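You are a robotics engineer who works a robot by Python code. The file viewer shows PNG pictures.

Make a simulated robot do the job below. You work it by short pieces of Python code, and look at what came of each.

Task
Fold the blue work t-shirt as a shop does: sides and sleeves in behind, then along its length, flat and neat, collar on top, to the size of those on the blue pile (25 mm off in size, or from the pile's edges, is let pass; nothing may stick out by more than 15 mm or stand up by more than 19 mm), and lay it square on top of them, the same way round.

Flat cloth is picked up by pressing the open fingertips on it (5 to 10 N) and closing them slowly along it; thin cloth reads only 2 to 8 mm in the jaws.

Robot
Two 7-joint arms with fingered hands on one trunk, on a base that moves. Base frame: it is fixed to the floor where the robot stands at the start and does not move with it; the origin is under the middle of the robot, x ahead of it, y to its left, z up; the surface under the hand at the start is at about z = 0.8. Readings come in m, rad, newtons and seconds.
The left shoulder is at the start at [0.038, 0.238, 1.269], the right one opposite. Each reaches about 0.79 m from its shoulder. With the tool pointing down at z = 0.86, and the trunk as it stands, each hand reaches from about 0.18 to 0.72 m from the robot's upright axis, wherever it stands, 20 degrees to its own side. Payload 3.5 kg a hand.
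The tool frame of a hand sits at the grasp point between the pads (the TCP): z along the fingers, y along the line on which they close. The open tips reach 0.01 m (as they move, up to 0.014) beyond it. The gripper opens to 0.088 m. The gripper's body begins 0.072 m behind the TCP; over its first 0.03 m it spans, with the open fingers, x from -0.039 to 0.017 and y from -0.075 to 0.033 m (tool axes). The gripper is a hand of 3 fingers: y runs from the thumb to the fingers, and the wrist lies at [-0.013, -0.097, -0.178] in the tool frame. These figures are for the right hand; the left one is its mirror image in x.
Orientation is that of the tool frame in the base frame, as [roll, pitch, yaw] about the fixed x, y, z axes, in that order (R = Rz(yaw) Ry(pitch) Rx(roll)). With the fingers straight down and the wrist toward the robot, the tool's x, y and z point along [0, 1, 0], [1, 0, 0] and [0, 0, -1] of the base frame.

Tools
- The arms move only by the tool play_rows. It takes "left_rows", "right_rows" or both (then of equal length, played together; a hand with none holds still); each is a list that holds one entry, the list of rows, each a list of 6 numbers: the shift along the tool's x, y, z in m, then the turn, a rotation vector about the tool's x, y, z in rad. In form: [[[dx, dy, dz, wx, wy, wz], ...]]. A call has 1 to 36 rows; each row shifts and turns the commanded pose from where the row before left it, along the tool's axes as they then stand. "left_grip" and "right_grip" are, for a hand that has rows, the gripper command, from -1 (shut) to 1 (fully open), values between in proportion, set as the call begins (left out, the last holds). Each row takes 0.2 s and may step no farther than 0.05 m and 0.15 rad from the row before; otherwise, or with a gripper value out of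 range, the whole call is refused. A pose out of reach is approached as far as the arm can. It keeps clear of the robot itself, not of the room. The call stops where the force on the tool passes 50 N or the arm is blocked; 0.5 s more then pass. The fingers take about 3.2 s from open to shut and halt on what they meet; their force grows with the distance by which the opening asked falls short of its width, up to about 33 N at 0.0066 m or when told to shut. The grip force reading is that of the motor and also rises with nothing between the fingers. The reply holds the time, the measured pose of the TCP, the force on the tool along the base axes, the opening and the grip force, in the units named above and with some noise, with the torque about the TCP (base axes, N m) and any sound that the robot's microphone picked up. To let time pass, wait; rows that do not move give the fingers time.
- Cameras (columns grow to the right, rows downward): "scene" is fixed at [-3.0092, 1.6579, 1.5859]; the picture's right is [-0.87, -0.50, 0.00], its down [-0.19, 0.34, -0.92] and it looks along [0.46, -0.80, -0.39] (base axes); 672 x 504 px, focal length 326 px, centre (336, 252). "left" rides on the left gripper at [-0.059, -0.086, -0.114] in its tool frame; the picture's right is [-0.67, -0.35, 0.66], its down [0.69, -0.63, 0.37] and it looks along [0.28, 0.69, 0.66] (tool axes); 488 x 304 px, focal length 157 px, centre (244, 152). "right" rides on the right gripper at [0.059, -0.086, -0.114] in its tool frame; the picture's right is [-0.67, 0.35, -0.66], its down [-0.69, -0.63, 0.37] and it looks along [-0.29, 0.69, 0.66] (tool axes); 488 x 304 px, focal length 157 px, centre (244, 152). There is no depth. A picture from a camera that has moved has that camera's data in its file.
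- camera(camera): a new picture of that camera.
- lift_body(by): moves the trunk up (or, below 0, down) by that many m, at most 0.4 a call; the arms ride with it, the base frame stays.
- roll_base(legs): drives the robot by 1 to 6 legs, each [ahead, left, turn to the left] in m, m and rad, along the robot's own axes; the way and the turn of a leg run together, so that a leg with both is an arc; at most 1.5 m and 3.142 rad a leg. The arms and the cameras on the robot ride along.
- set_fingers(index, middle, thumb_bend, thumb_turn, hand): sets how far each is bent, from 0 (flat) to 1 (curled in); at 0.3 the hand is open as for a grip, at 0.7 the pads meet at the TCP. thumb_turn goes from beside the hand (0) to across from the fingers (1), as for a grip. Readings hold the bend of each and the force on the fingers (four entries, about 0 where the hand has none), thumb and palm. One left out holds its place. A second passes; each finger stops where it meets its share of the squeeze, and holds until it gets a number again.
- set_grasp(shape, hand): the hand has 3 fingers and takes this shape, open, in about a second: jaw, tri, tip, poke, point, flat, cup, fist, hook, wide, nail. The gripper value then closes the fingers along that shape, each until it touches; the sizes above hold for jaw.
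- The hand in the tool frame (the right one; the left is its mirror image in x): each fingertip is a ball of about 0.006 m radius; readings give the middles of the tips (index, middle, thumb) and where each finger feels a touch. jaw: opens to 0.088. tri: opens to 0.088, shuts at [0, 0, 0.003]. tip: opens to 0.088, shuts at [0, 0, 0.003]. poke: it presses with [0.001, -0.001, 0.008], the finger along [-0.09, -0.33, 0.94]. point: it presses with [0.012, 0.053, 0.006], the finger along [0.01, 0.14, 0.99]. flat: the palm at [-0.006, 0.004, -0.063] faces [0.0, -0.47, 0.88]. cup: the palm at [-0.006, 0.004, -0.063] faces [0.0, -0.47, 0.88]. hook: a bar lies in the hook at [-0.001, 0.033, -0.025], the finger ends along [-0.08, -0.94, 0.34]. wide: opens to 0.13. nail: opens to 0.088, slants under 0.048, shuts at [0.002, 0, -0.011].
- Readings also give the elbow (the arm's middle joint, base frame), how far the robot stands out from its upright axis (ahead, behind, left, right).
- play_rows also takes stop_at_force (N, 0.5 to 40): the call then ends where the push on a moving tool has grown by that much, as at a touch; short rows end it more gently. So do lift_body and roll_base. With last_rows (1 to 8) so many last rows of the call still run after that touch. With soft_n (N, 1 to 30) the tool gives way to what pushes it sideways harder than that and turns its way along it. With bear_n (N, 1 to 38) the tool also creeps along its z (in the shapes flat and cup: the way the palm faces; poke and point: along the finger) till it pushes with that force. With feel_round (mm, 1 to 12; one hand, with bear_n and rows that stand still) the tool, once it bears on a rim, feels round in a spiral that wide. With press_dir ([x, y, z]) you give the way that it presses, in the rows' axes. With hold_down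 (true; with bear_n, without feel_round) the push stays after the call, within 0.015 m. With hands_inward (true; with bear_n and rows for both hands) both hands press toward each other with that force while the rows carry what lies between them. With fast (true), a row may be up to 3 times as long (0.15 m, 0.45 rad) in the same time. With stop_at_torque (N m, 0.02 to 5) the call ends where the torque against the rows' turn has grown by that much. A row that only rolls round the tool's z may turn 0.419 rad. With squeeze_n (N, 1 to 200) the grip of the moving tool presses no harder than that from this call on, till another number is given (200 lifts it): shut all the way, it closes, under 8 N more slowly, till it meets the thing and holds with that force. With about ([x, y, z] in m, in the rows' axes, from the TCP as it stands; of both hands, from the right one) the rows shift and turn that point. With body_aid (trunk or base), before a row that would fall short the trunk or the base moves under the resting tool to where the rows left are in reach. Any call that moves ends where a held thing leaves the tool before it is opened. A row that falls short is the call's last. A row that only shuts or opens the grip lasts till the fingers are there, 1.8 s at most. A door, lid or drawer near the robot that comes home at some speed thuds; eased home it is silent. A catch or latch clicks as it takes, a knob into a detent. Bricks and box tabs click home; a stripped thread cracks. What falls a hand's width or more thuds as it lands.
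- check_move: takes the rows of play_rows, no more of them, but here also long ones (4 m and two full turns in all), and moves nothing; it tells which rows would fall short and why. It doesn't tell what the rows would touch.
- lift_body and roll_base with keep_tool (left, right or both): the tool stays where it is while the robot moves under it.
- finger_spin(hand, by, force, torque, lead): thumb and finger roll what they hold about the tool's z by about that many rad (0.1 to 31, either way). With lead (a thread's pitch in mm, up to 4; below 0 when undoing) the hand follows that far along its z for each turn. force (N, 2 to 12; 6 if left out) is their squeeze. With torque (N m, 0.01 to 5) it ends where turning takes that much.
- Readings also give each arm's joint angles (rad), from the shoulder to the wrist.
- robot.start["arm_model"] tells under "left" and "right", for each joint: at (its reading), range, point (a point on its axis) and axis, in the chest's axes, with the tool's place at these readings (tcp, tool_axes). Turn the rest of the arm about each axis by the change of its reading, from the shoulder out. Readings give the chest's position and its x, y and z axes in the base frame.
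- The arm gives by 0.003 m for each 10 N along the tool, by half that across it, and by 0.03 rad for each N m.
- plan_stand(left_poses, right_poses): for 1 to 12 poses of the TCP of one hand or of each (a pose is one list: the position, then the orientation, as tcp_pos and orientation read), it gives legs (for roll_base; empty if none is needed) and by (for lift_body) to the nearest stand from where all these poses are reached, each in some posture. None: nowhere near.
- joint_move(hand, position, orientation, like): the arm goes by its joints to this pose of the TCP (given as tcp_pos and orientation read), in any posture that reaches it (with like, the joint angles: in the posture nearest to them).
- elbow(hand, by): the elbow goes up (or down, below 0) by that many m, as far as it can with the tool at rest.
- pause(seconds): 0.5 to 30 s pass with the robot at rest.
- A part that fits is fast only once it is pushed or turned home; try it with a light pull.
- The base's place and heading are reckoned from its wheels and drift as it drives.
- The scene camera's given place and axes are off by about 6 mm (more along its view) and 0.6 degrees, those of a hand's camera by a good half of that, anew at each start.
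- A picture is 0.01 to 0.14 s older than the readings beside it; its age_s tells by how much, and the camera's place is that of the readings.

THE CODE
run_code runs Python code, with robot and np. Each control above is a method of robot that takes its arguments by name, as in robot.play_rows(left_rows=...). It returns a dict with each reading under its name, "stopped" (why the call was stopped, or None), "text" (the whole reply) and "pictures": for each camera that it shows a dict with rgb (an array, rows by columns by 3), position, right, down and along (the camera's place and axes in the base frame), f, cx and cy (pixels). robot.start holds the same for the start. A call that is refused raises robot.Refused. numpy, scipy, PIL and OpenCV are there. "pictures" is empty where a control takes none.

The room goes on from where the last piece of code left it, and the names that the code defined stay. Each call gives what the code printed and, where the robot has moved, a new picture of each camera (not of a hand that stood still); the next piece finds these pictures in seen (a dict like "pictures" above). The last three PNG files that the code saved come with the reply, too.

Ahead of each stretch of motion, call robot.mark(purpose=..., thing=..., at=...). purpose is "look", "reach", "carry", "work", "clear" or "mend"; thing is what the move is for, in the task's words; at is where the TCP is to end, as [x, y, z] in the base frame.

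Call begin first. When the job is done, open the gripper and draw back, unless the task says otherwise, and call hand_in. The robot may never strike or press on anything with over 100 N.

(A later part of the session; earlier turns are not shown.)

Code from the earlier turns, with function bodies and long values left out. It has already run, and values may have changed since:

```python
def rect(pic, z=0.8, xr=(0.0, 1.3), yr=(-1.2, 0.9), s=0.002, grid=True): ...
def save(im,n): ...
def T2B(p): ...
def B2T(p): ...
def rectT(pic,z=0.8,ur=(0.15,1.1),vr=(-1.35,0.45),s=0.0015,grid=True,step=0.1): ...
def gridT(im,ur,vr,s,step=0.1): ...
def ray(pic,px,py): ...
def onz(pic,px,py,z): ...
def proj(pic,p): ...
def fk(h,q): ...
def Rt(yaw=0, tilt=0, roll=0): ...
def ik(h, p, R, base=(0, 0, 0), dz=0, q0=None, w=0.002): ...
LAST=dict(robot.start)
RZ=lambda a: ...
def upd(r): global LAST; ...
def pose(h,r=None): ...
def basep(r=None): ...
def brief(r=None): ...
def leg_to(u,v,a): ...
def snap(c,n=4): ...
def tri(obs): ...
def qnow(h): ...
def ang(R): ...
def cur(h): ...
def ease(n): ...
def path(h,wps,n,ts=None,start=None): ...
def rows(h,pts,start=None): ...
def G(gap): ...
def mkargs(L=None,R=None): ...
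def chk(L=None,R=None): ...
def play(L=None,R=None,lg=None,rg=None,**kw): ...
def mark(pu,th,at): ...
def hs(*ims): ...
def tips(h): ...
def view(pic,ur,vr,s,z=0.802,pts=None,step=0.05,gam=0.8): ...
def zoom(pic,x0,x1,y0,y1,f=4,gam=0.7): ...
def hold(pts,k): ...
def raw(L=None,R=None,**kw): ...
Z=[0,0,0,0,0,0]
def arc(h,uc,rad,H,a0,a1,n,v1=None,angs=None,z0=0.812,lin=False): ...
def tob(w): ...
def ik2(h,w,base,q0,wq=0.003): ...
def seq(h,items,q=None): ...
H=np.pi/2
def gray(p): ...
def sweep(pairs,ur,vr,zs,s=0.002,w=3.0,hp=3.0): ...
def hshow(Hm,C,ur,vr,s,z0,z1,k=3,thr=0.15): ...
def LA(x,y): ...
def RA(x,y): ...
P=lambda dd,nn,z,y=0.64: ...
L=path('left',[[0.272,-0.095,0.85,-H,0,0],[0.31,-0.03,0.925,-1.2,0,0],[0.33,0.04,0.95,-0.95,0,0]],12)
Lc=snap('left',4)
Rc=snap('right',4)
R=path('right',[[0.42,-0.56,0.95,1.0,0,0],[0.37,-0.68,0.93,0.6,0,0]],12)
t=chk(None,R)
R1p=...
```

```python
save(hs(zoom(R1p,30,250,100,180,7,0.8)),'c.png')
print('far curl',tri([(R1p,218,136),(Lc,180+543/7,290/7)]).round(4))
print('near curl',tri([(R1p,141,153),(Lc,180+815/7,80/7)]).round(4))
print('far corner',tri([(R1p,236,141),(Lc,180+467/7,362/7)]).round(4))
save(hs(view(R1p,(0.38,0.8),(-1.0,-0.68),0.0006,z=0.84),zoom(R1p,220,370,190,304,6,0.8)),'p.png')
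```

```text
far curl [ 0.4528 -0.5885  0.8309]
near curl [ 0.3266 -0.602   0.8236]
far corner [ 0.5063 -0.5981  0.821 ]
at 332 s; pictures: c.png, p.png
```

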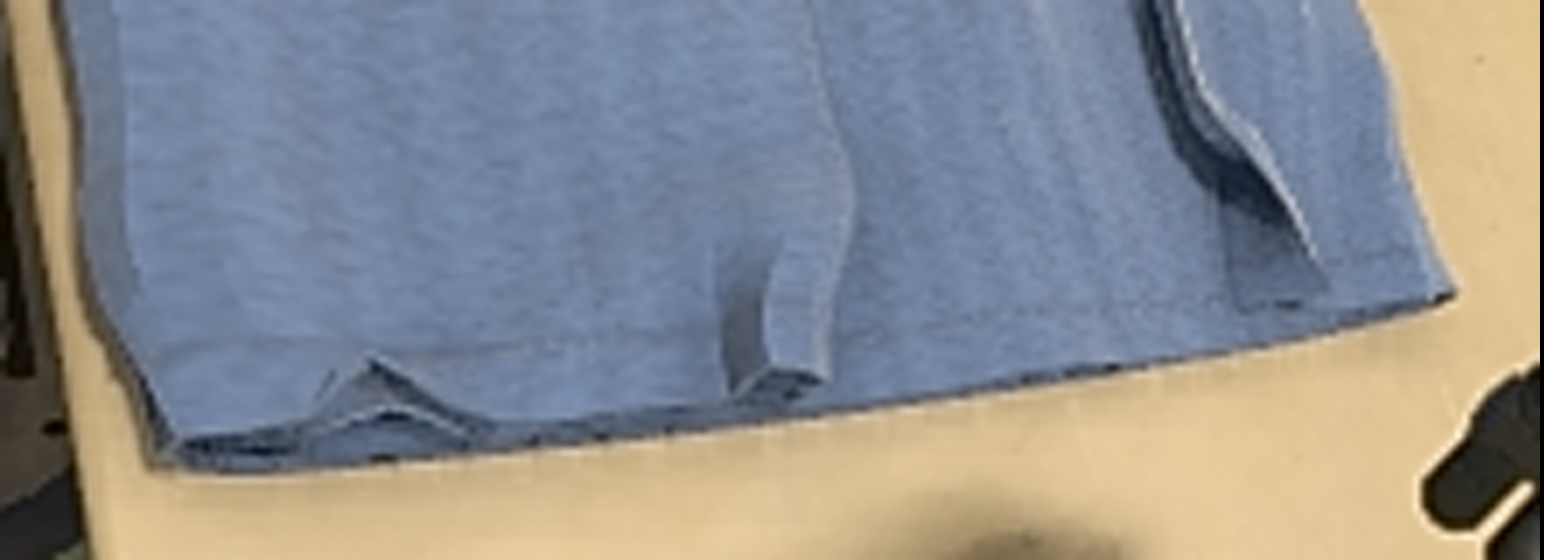

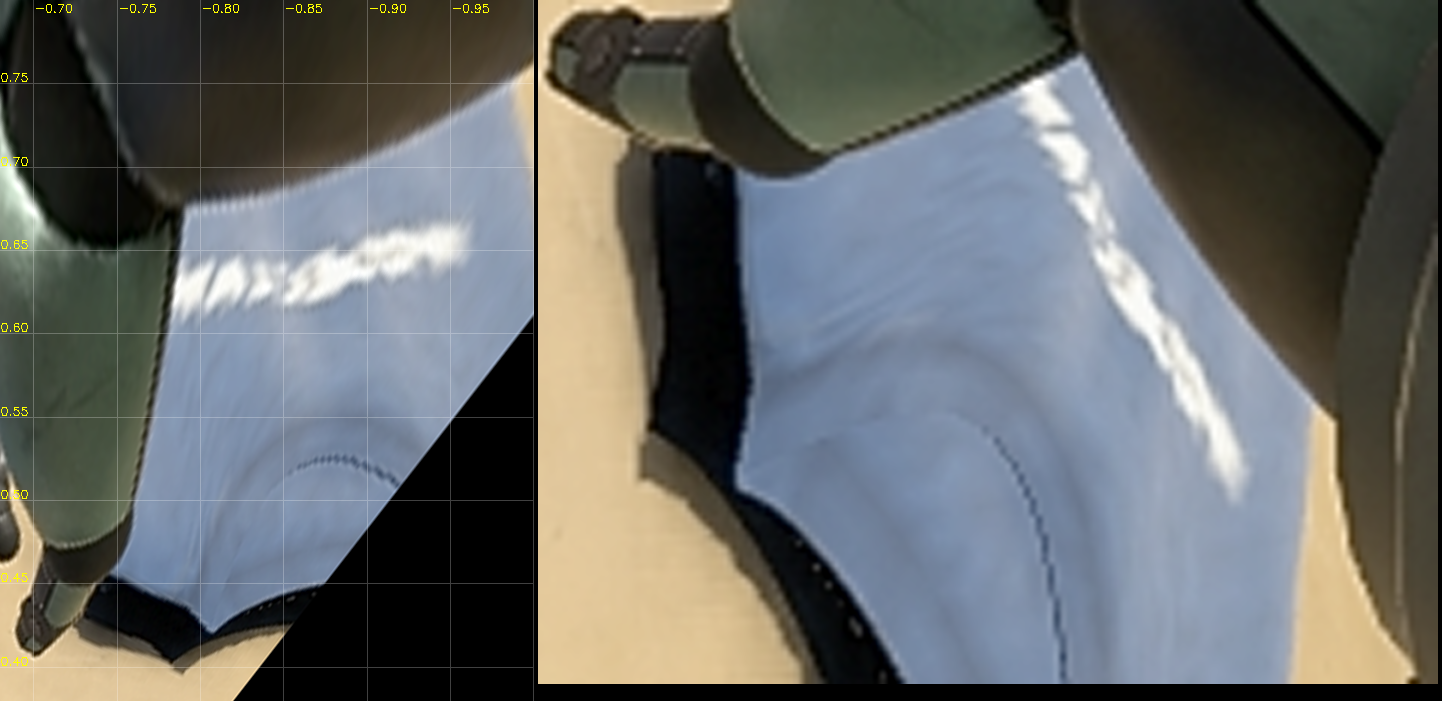

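```python
mark('work','hem corners of the blue work t-shirt',[0.44,-0.583,0.814])
y=1.25
R1=path('right',[[0.46,-0.60,0.875,1.1,0,0],[0.482,-0.58,0.826,y,0,0]],10)
R2=path('right',[[0.47,-0.58,0.8215,y,0,0],[0.447,-0.582,0.82,y,0,0],[0.442,-0.583,0.8135,y,0,0]],7,start=R1[-1])
R3=path('right',[[0.44,-0.583,0.84,y,0,0],[0.36,-0.588,0.865,y,0,0],[0.285,-0.59,0.845,y,0,0]],10,start=R2[-1])
R=np.vstack([R1,hold(R2,2),R3])
t=chk(None,R)
if 'short' not in t:
    play(None,R,rg=0.012)
    Ld=snap('left',4); p=snap('right',3)
    save(hs(zoom(Lc,230,340,0,70,7,0.8),zoom(Ld,230,340,0,70,7,0.8)),'c.png')
    save(hs(zoom(p,100,400,20,304,3,0.7),view(p,(0.22,0.6),(-0.68,-0.4),0.0005,z=0.808,pts=tips('right'))),'d.png')
```

```text
right_rows max step 0.031 0.09
every row is in reach
right fingertips at the last pose, as now bent (base frame): [[0.47, -0.437, 0.842], [0.485, -0.435, 0.841], [0.476, -0.467, 0.842]]
t 338.7 stopped None base [ 0.004 -0.25  -0.001] chest z 1.1822
left [ 0.3294 -0.1001  0.9496] roll,tilt,yaw [ 0.    -0.006 -0.944] F [-0.7  0.3  1. ] gap 0.0397 gf 0.1 ff [0.0, 0.0, 0.0, 0.1, 0.0, 0.1] elb [0.129 0.039 0.892] q [0.274, 0.185, -0.003, 2.51, 1.974, -2.787, 0.942]
right [ 0.2842 -0.5897  0.8457] roll,tilt,yaw [ 0.002 -0.004  1.248] F [ 0.9 -0.8  0.1] gap 0.0119 gf 0.2 ff [0.0, 0.1, 0.0, 0.0, 0.0, 0.0] elb [-0.016 -0.747  1.028] q [-0.295, 1.0, 0.155, 2.129, 1.967, -1.489, -0.588]
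at 339 s; pictures: scene, right, c.png, d.png
```

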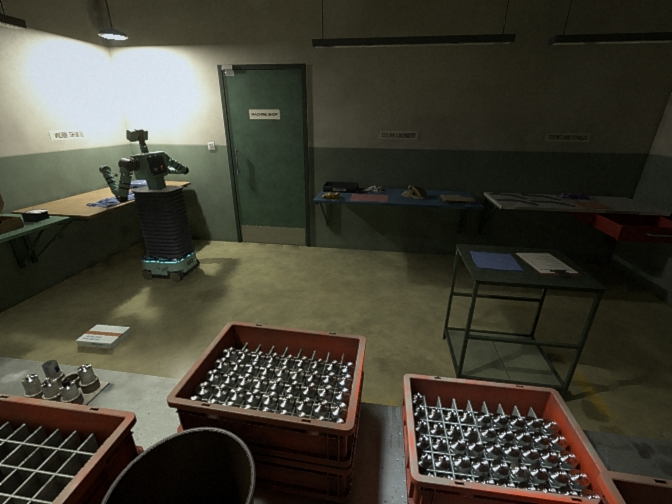

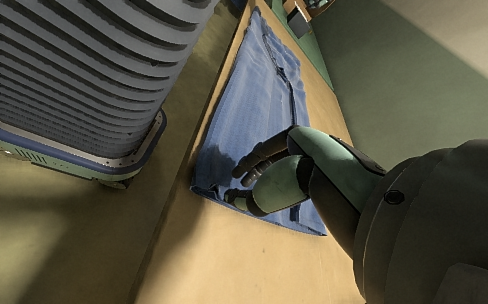

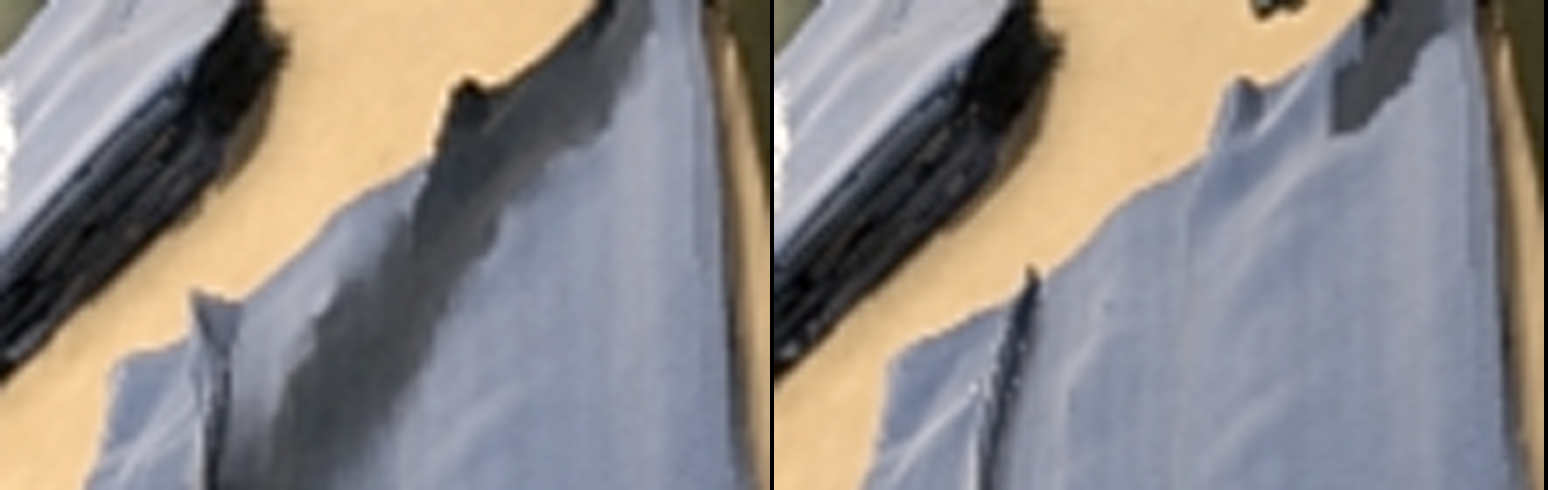

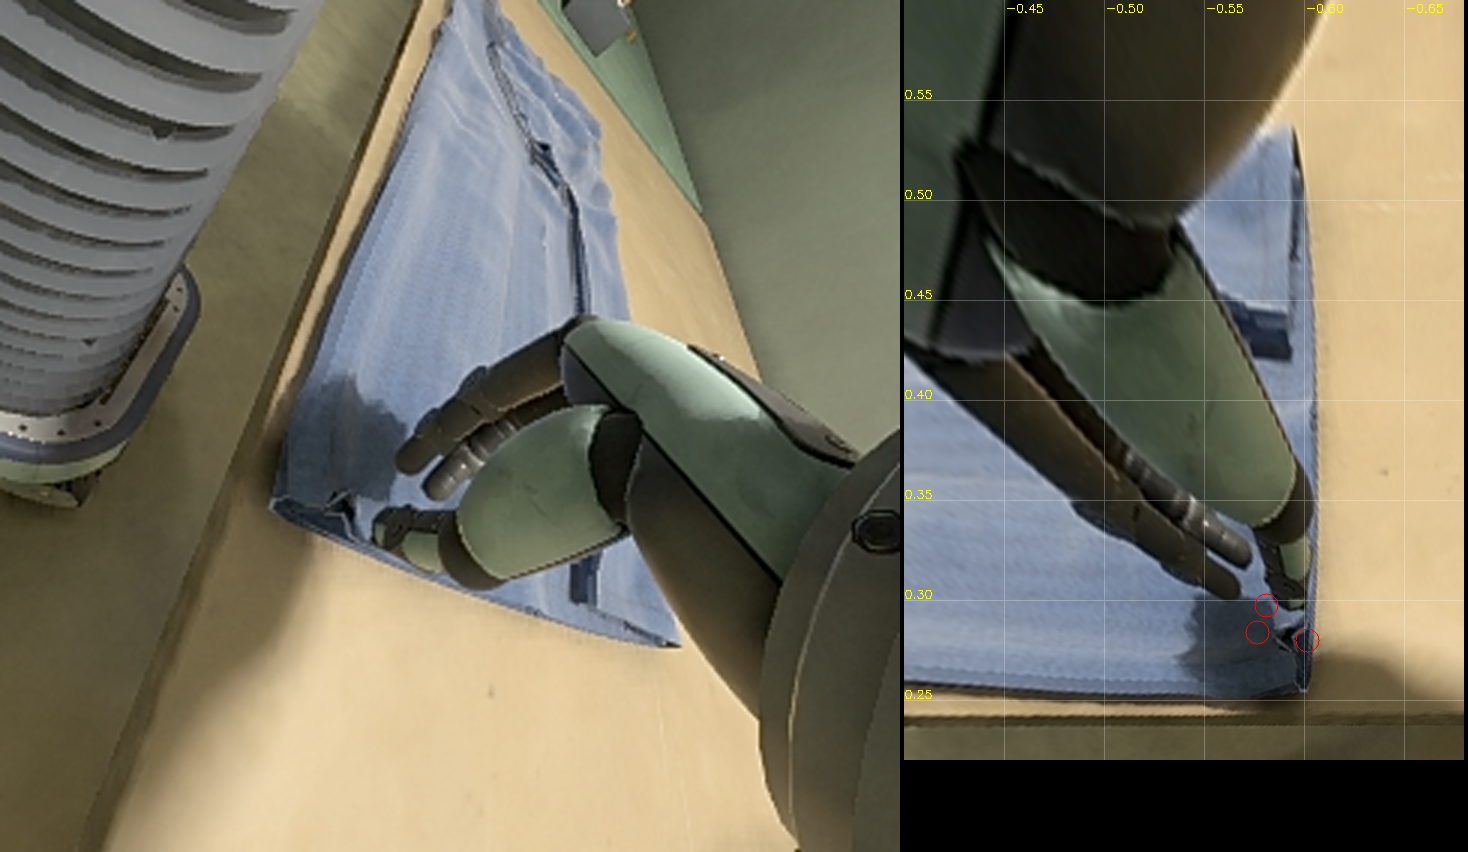

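```python
mark('work','hem corners of the blue work t-shirt',[0.342,-0.585,0.814])
R1=path('right',[[0.278,-0.584,0.8145,y,0,0]],4)
R2=path('right',[[0.283,-0.584,0.822,y,0,0],[0.31,-0.584,0.821,y,0,0],[0.335,-0.584,0.8195,y,0,0],[0.34,-0.584,0.8135,y,0,0]],9,start=R1[-1])
R3=path('right',[[0.342,-0.586,0.84,y,0,0],[0.40,-0.60,0.91,y,0,0]],7,start=R2[-1])
R=np.vstack([hold(R1,1),hold(R2,2),R3])
t=chk(None,R)
if 'short' not in t:
    play(None,R)
    Ld=snap('left',4); p=snap('right',3)
    save(hs(zoom(Lc,230,340,0,70,7,0.8),zoom(Ld,230,340,0,70,7,0.8)),'c.png')
    save(hs(zoom(p,0,400,20,304,3,0.7),view(p,(0.22,0.6),(-0.68,-0.4),0.0005,z=0.808)),'d.png')
```

```text
right_rows max step 0.023 0.001
every row is in reach
right fingertips at the last pose, as now bent (base frame): [[0.582, -0.409, 0.906], [0.596, -0.408, 0.906], [0.588, -0.434, 0.906]]
t 343.8 stopped None base [ 0.004 -0.25  -0.001] chest z 1.1808
left [ 0.3295 -0.1001  0.9498] roll,tilt,yaw [ 0.    -0.006 -0.944] F [-1.7  0.9  0.4] gap 0.0397 gf 0.0 ff [0.0, 0.0, 0.0, 0.0, 0.0, 0.0] elb [0.13  0.043 0.891] q [0.278, 0.199, -0.007, 2.517, 1.979, -2.78, 0.955]
right [ 0.4008 -0.6006  0.9097] roll,tilt,yaw [-0.002 -0.     1.248] F [-0.4 -1.1  0.4] gap 0.0122 gf 0.0 ff [0.0, 0.0, 0.0, 0.1, 0.1, 0.0] elb [ 0.103 -0.76   1.051] q [0.188, 1.131, -0.019, 1.854, 2.154, -1.611, -0.457]
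at 344 s; pictures: scene, right, c.png, d.png
```

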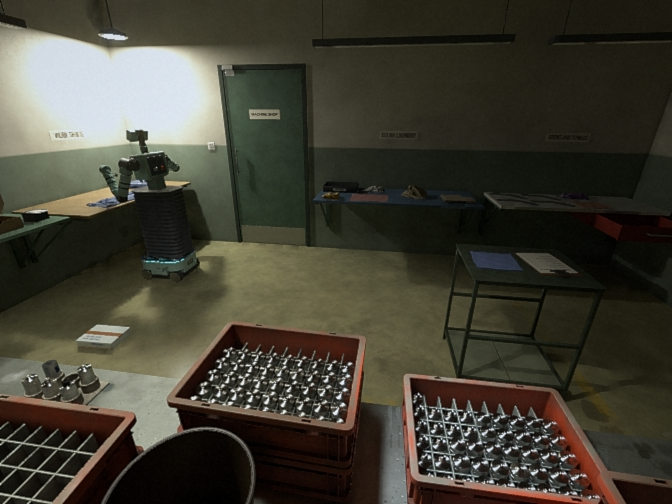

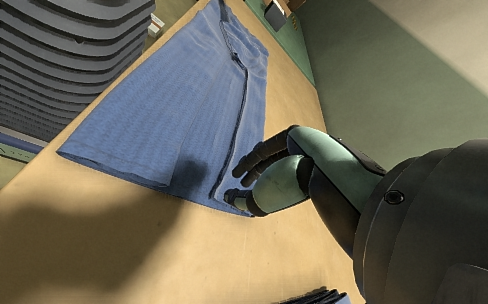

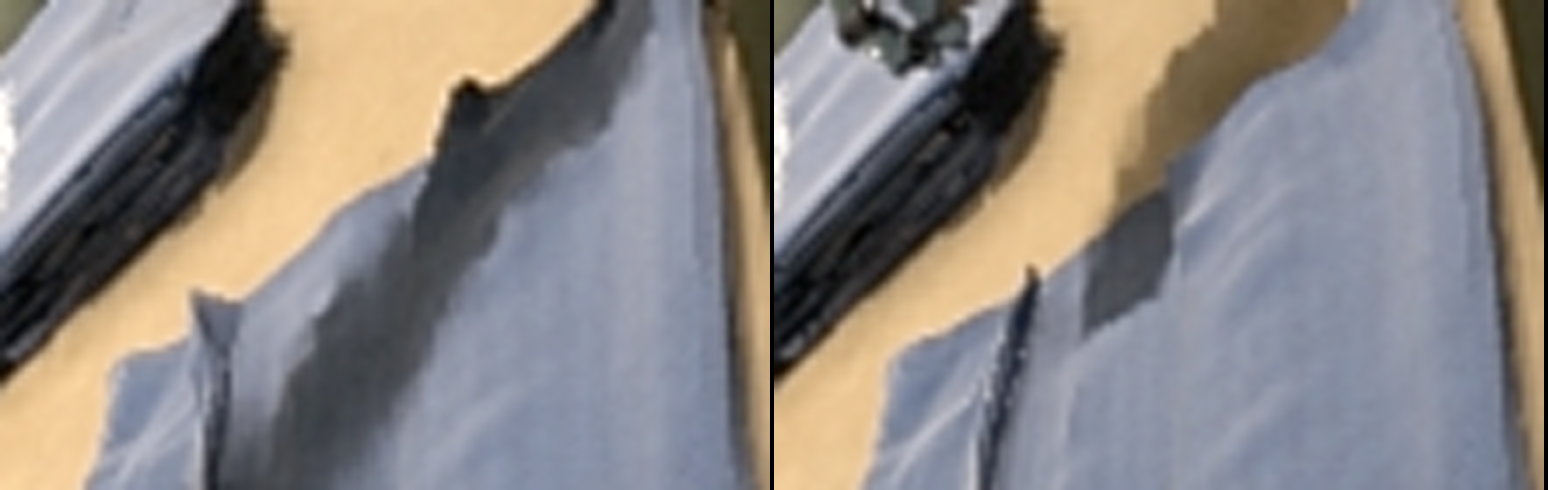

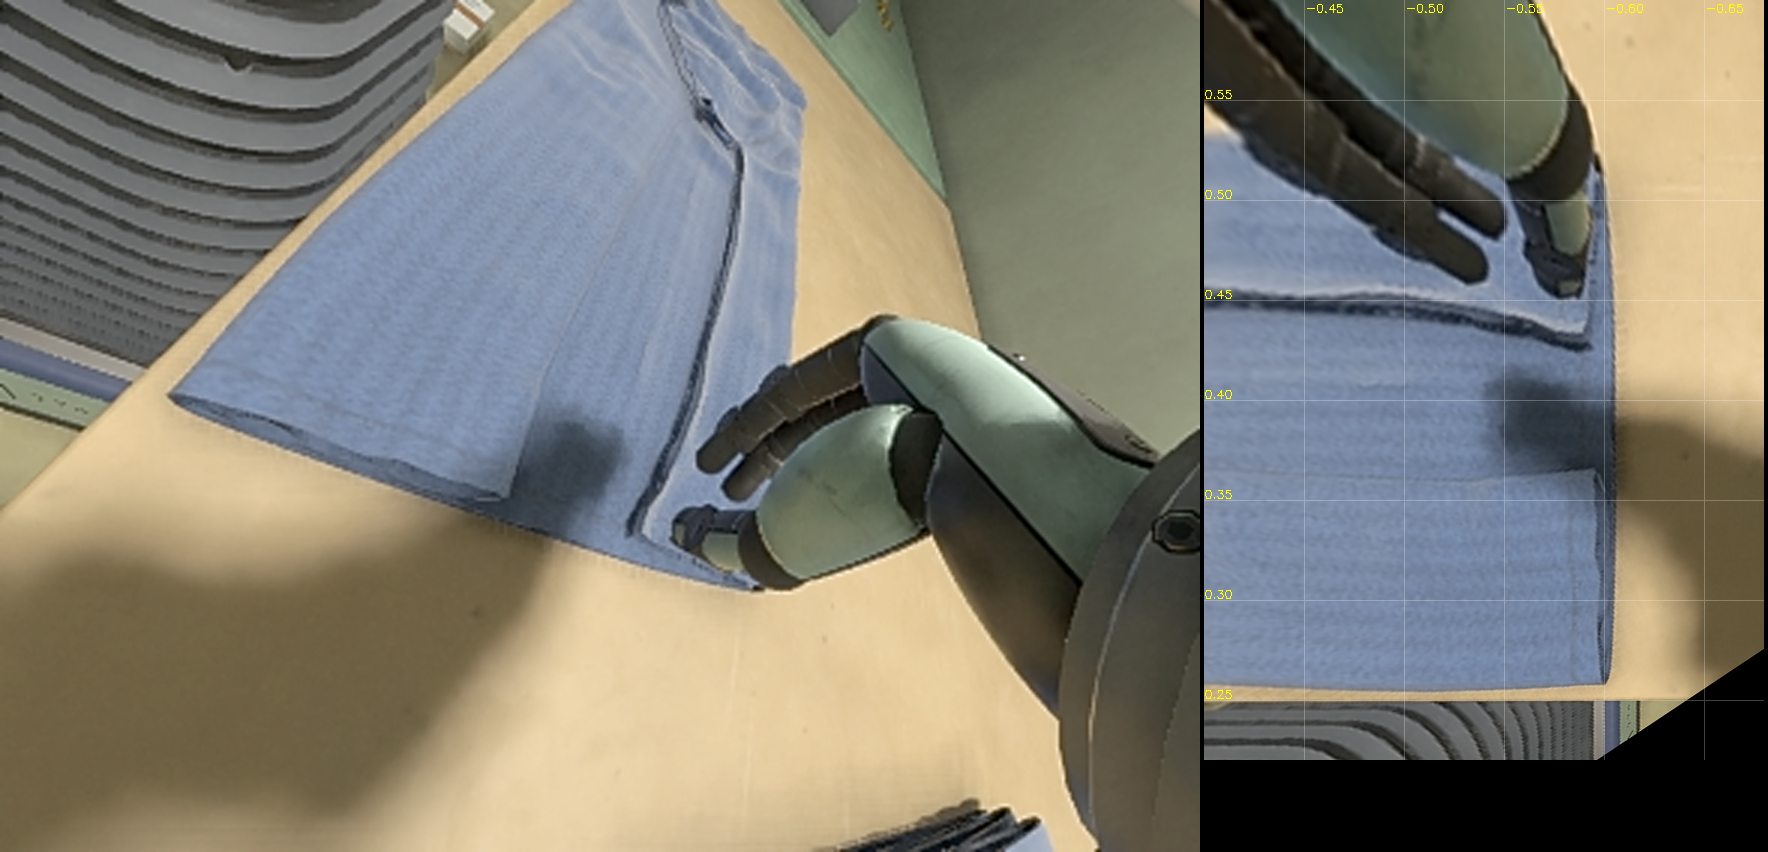

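```python
PL=[0.287,-0.111,0.832,-H,0,0]; PR=[0.510,-0.111,0.832,H,0,0]
L=path('left',[[0.295,-0.108,0.89,-1.45,0,0],PL],16)
R=path('right',[[0.47,-0.38,0.925,1.45,0,0],[0.508,-0.15,0.885,H,0,0],PR],16)
arc=[(-0.15,0.86),(-0.20,0.918),(-0.273,0.952),(-0.345,0.922),(-0.395,0.872),(-0.418,0.838)]
L2=np.array([[0.287,-0.128,0.814,-H,0,0]]+[[0.283,v,z,-H,0,0] for v,z in arc]+[[0.28,-0.46,0.84,-H,0,0]]); R2=np.array([[0.51,-0.128,0.814,H,0,0]]+[[0.508,v,z,H,0,0] for v,z in arc]+[[0.504,-0.47,0.84,H,0,0]])
t=chk(np.vstack([L,L2]),np.vstack([R,R2]))
```

```text
left_rows max step 0.081 0.066
right_rows max step 0.081 0.033
every row is in reach
left fingertips at the last pose, as now bent (base frame): [[0.429, -0.357, 0.837], [0.442, -0.352, 0.837], [0.415, -0.305, 0.838]]
right fingertips at the last pose, as now bent (base frame): [[0.629, -0.252, 0.837], [0.642, -0.247, 0.837], [0.642, -0.274, 0.837]]
at 344 s; pictures: scene
```

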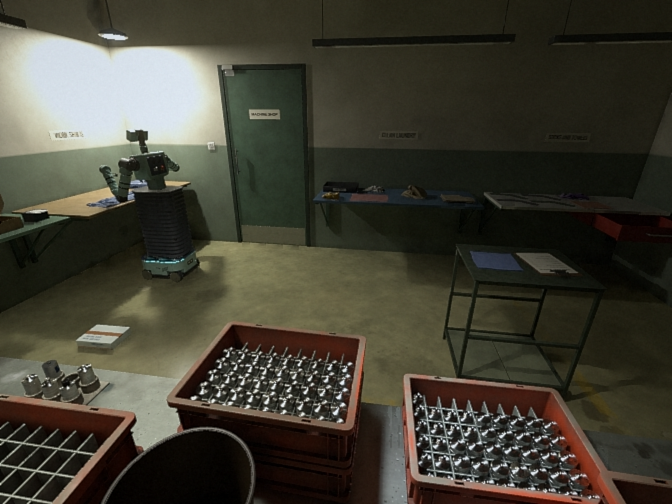

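```python
mark('reach','side edges of the blue work t-shirt',[0.287,-0.111,0.815])
t=chk(L,R)
if 'short' not in t:
    play(L,R,lg=0.036,rg=0.036)
    p=snap('left',3); q=snap('right',3)
    print(B2T(LAST['left_elbow']) if 'left_elbow' in LAST else [k for k in LAST if 'elb' in k])
    save(hs(view(p,(0.2,0.45),(-0.25,0.02),0.0004,z=0.81,pts=tips('left')),view(q,(0.35,0.6),(-0.22,0.1),0.0004,z=0.81,pts=tips('right'))),'b.png')
```

```text
left_rows max step 0.011 0.066
right_rows max step 0.049 0.033
every row is in reach
left fingertips at the last pose, as now bent (base frame): [[0.312, -0.028, 0.829], [0.325, -0.023, 0.829], [0.298, 0.024, 0.83]]
right fingertips at the last pose, as now bent (base frame): [[0.507, 0.086, 0.83], [0.52, 0.091, 0.83], [0.521, 0.064, 0.83]]
t 348.1 stopped None base [ 0.004 -0.25  -0.001] chest z 1.1813
left [ 0.2872 -0.1093  0.8316] roll,tilt,yaw [ 0.     0.004 -1.574] F [-0.4  0.5 -0.9] gap 0.036 gf 0.1 ff [0.0, 0.0, 0.0, 0.0, 0.0, 0.0] elb [0.05  0.055 0.883] q [0.023, 0.234, -0.129, 2.26, 1.773, -2.346, -0.134]
right [ 0.5103 -0.1105  0.8333] roll,tilt,yaw [-0.002 -0.     1.571] F [-0.8  1.   1.3] gap 0.0348 gf 0.0 ff [0.0, 0.0, 0.0, 0.0, 0.0, 0.0] elb [ 0.311 -0.405  1.034] q [1.14, -0.035, -0.712, 0.81, 1.517, -1.319, -0.494]
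[0.04964675 0.05500182 0.883     ]
at 348 s; pictures: scene, right, left, b.png
```

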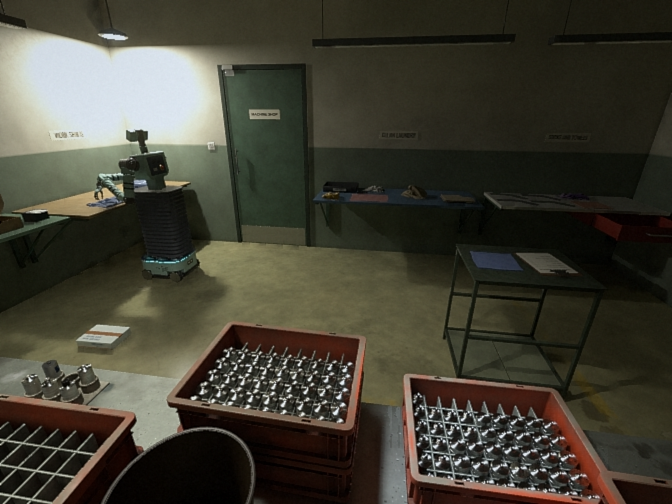

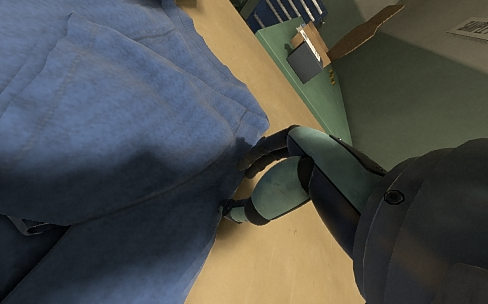

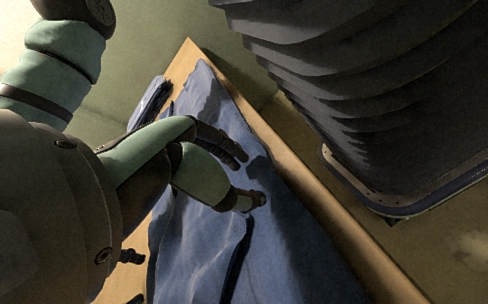

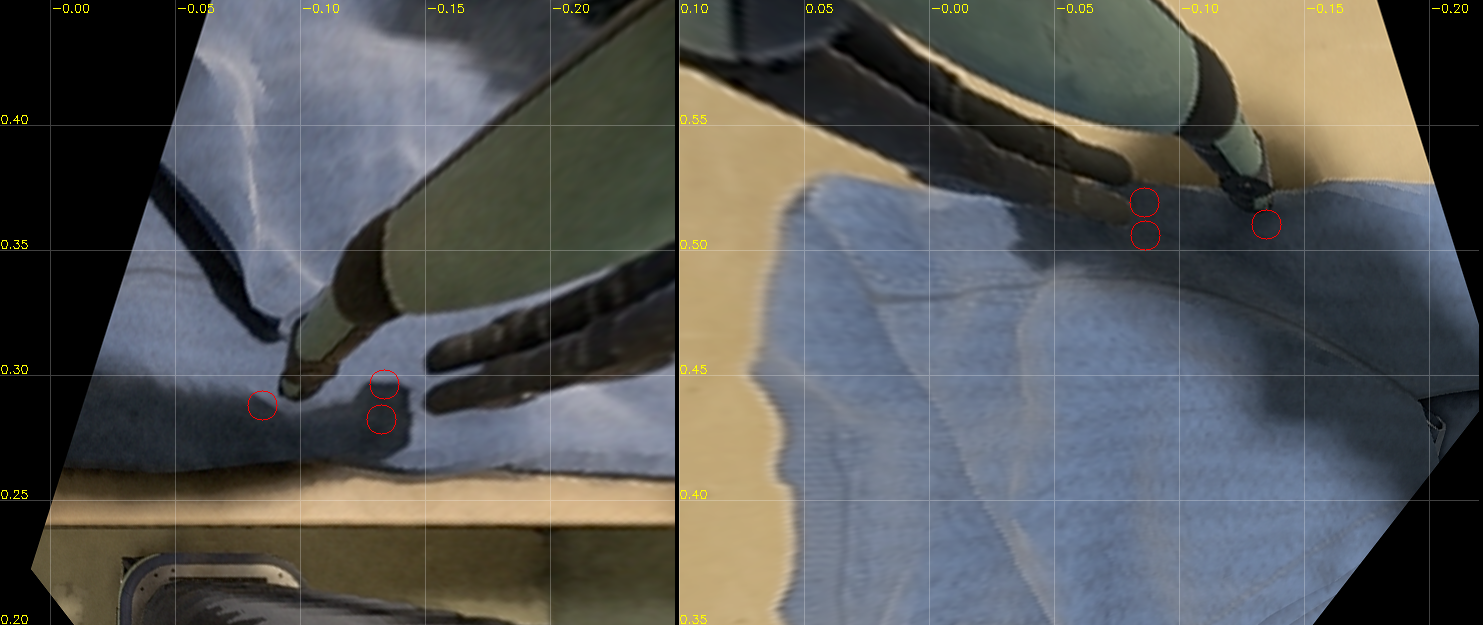

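```python
L=path('left',[[0.287,-0.111,0.8148,-H,0,0]],4); R=path('right',[[0.506,-0.111,0.8148,H,0,0]],4)
play(L,R)
raw([[0,0,.001,0,0,0]]*2+[Z]*4,[[0,0,.001,0,0,0]]*2+[Z]*4,bear_n=6.5)
mark('work','blue work t-shirt, length fold',[0.28,-0.414,0.836])
raw([[0,.0025,0,0,0,0]]*7+[Z]*2,[[0,-.0025,0,0,0,0]]*7+[Z]*2,left_grip=-1,right_grip=-1,bear_n=6.5,squeeze_n=14)
L=path('left',[[0.285,-0.135,0.835,-H,0,0],[0.284,-0.15,0.86,-H,0,0]],6); R=path('right',[[0.507,-0.135,0.835,H,0,0],[0.507,-0.151,0.86,H,0,0]],6)
play(L,R)
p=snap('left',3); q=snap('right',3)
save(hs(zoom(p,0,488,0,304,2,0.7),zoom(q,0,488,0,304,2,0.7)),'c.png')
```

```text
t 349.3 stopped None base [ 0.004 -0.25  -0.001] chest z 1.1812
left [ 0.2867 -0.1115  0.815 ] roll,tilt,yaw [-0.     0.004 -1.567] F [-0.6 -0.6  0.3] gap 0.036 gf 0.0 ff [0.0, 0.0, 0.0, 0.0, 0.0, 0.0] elb [0.042 0.054 0.883] q [-0.003, 0.23, -0.148, 2.224, 1.688, -2.258, -0.23]
right [ 0.5055 -0.1113  0.815 ] roll,tilt,yaw [-0.002 -0.     1.571] F [1.1 0.7 1.8] gap 0.0348 gf 0.0 ff [0.0, 0.1, 0.0, 0.0, 0.1, 0.0] elb [ 0.313 -0.409  1.034] q [1.145, -0.014, -0.822, 0.787, 1.58, -1.227, -0.531]
t 350.9 stopped None base [ 0.004 -0.25  -0.001] chest z 1.1812
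left [ 0.2862 -0.1116  0.8131] roll,tilt,yaw [-0.     0.006 -1.565] F [1.2 0.6 7.2] gap 0.036 gf 0.2 ff [0.1, 0.1, 0.0, 0.0, 0.0, 0.0] elb [0.04  0.053 0.883] q [-0.007, 0.229, -0.147, 2.218, 1.679, -2.25, -0.244]
right [ 0.5053 -0.1116  0.8138] roll,tilt,yaw [-0.002  0.002  1.572] F [-0.4  0.1  6.7] gap 0.0351 gf 0.1 ff [0.0, 0.1, 0.1, 0.0, 0.1, 0.0] elb [ 0.312 -0.408  1.034] q [1.143, -0.017, -0.819, 0.777, 1.58, -1.223, -0.543]
t 353.2 stopped None base [ 0.004 -0.25  -0.001] chest z 1.1812
left [ 0.287  -0.1285  0.8127] roll,tilt,yaw [ 0.002 -0.    -1.565] F [0.9 2.6 5.6] gap 0.0012 gf 14.2 ff [0.0, 0.0, 0.0, 0.1, 0.0, 0.1] elb [0.044 0.044 0.881] q [0.007, 0.201, -0.194, 2.215, 1.625, -2.238, -0.227]
right [ 0.5052 -0.1282  0.8141] roll,tilt,yaw [-0.004  0.004  1.571] F [0.1 3.5 5.9] gap 0.0 gf 14.3 ff [0.0, 0.1, 0.1, 0.0, 0.1, 0.0] elb [ 0.312 -0.427  1.026] q [1.107, 0.04, -0.82, 0.869, 1.581, -1.25, -0.513]
t 355.3 stopped None base [ 0.004 -0.25  -0.001] chest z 1.1812
left [ 0.284  -0.1503  0.8581] roll,tilt,yaw [ 0.000e+00 -1.000e-03 -1.574e+00] F [ 1.1 -0.7 -1.4] gap 0.0 gf 13.8 ff [0.1, 0.0, 0.0, 0.1, 0.1, 0.0] elb [0.085 0.077 0.891] q [0.134, 0.33, -0.312, 2.321, 1.71, -2.206, 0.031]
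right [ 0.5074 -0.152   0.858 ] roll,tilt,yaw [0.007 0.    1.571] F [0.1 0.6 1.8] gap 0.0 gf 13.7 ff [0.0, 0.0, 0.0, 0.0, 0.0, 0.1] elb [ 0.322 -0.46   1.033] q [1.112, 0.155, -0.806, 1.07, 1.641, -1.375, -0.358]
at 355 s; pictures: scene, right, left, c.png
```

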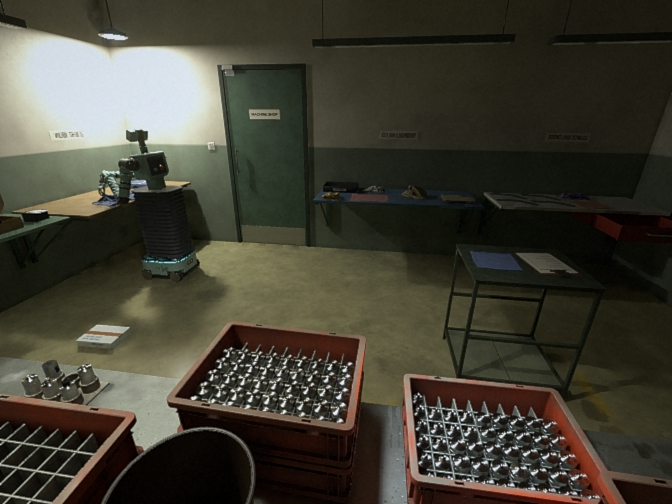

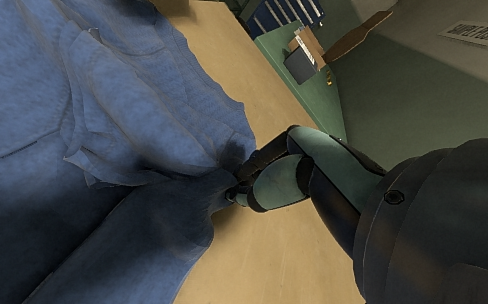

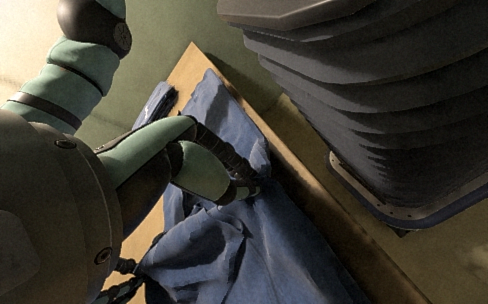

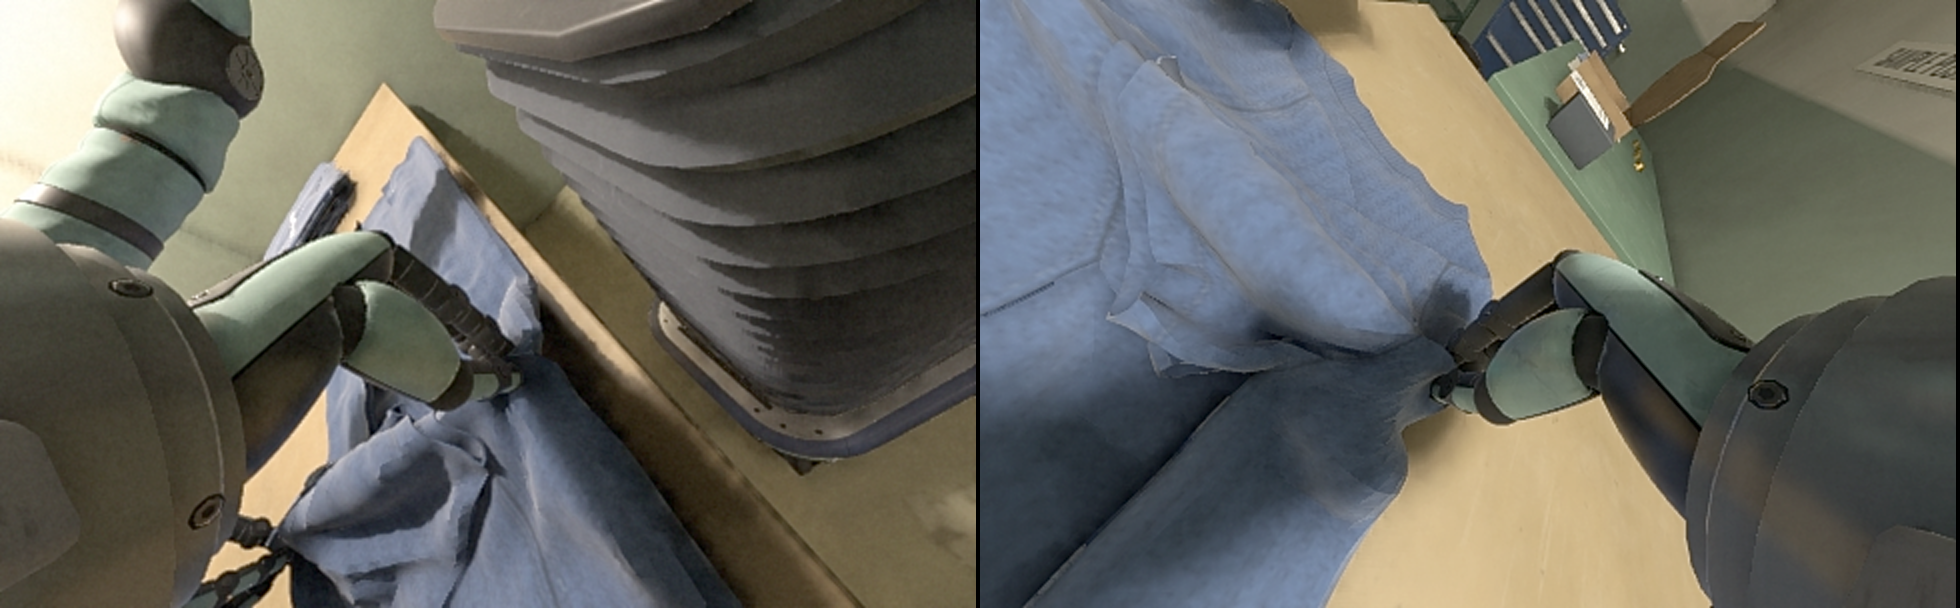

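```python
save(hs(zoom(p,120,330,140,304,4.5,0.6),zoom(q,20,270,0,240,3.5,0.8)),'c.png')
save(hs(view(p,(0.22,0.58),(-0.3,0.05),0.0005,z=0.84),view(q,(0.22,0.58),(-0.3,0.05),0.0005,z=0.84)),'b.png')
```

```text
at 355 s; pictures: c.png, b.png
```

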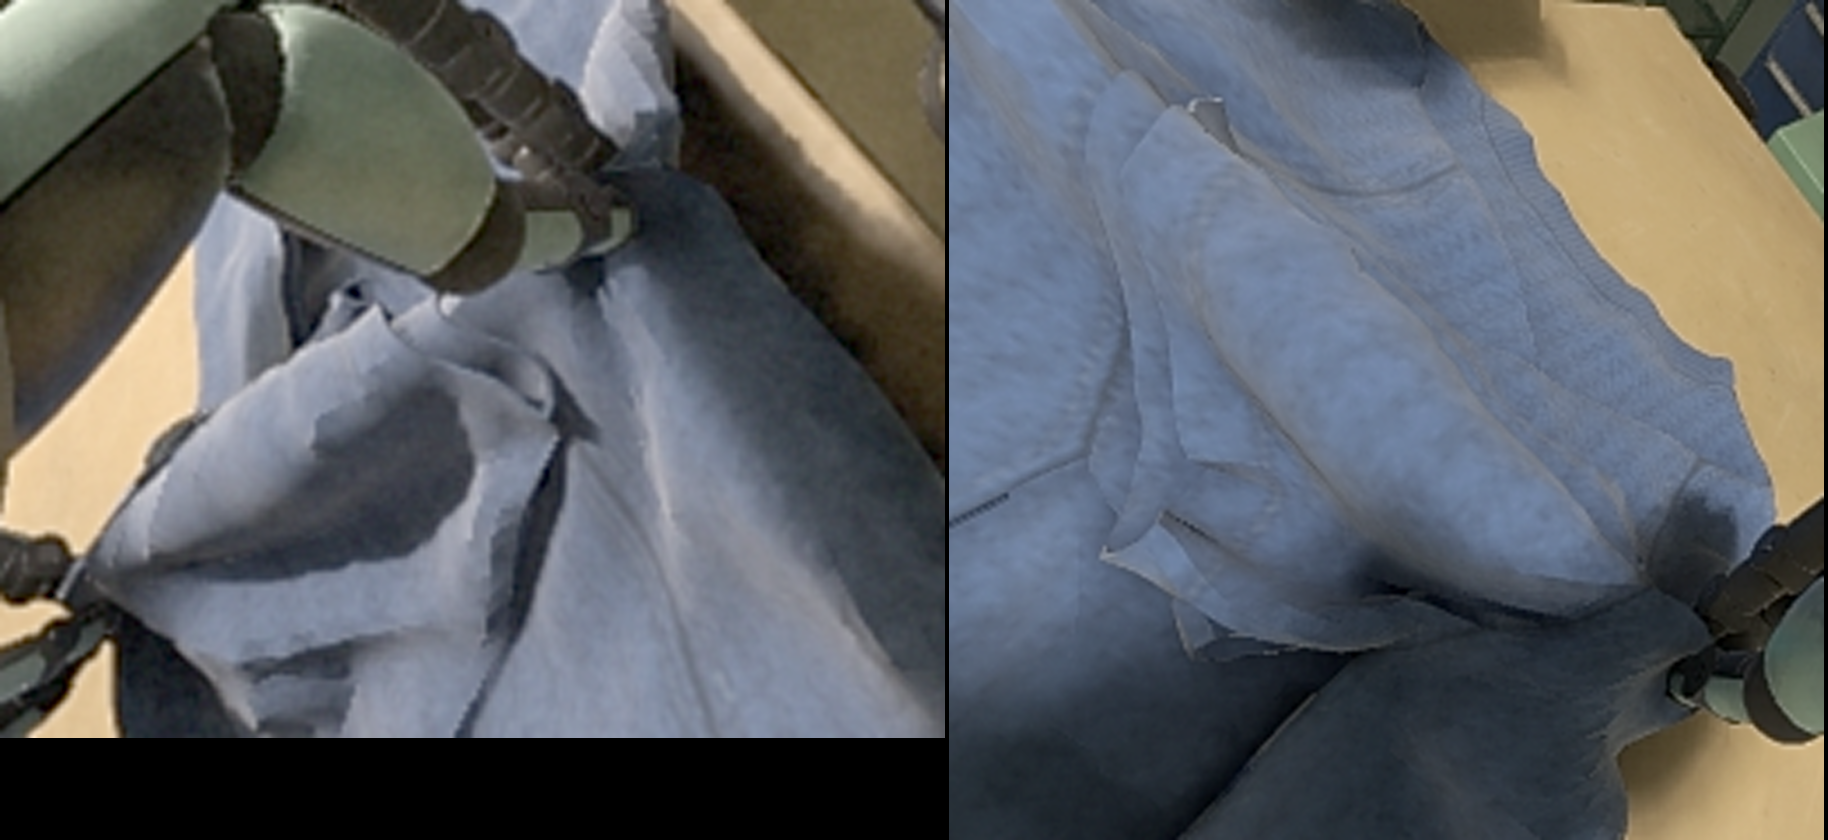

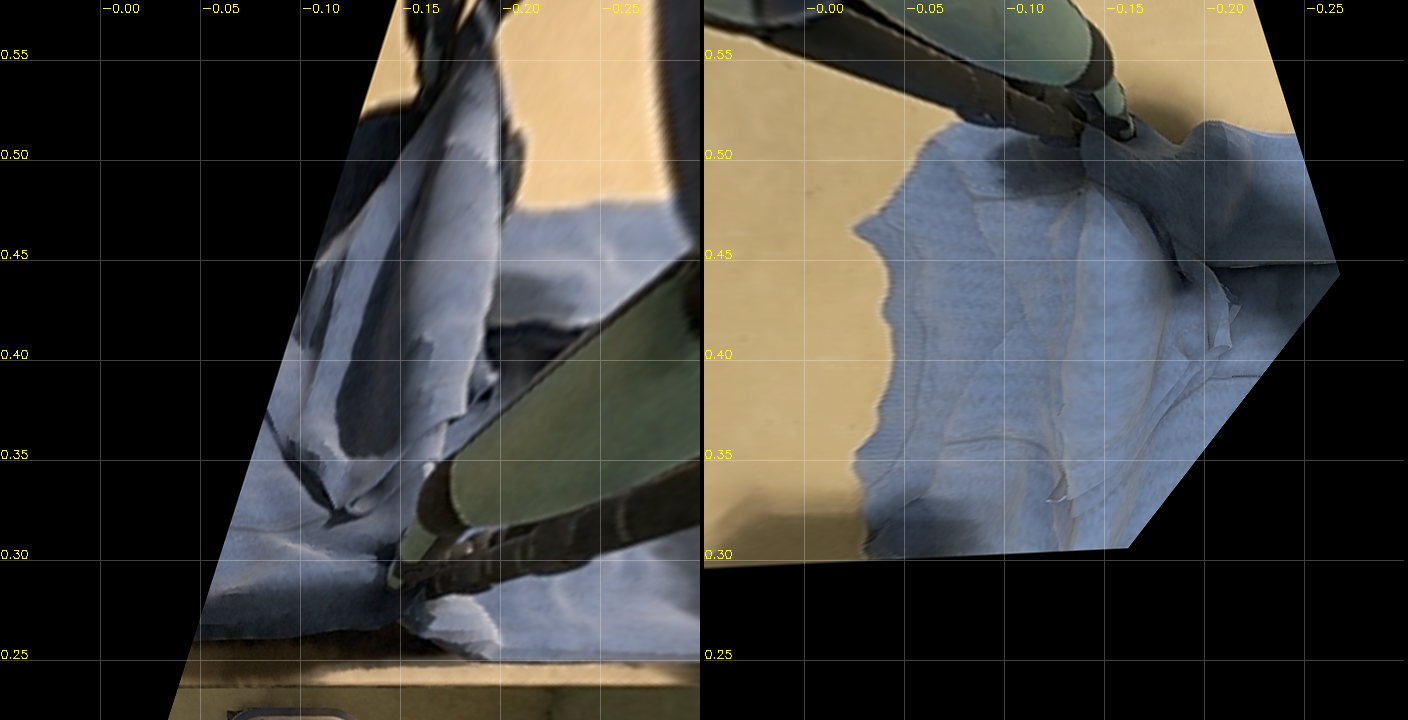

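```python
L=path('left',[[0.281,-0.20,0.918,-H,0,0],[0.279,-0.262,0.951,-H,0,0]],9); R=path('right',[[0.507,-0.203,0.918,H,0,0],[0.507,-0.267,0.951,H,0,0]],9)
play(L,R)
p=snap('left',3); q=snap('right',3)
save(hs(zoom(p,0,488,0,304,2,0.6),zoom(q,0,488,0,304,2,0.7)),'c.png')
```

```text
t 358.3 stopped None base [ 0.004 -0.25  -0.001] chest z 1.1817
left [ 0.2787 -0.2633  0.9498] roll,tilt,yaw [-2.000e-03 -1.000e-03 -1.576e+00] F [ 0.2  1.5 -0.8] gap 0.0 gf 14.0 ff [0.0, 0.1, 0.1, 0.0, 0.1, 0.0] elb [0.216 0.024 0.927] q [0.588, 0.236, -0.618, 2.334, 1.74, -2.26, 0.634]
right [ 0.5067 -0.2671  0.9506] roll,tilt,yaw [0.003 0.    1.571] F [ 0.4 -0.5  0. ] gap 0.0 gf 13.9 ff [0.0, 0.0, 0.0, 0.0, 0.0, 0.1] elb [ 0.327 -0.568  1.061] q [1.096, 0.522, -0.717, 1.477, 1.915, -1.609, -0.166]
at 359 s; pictures: scene, right, left, c.png
```

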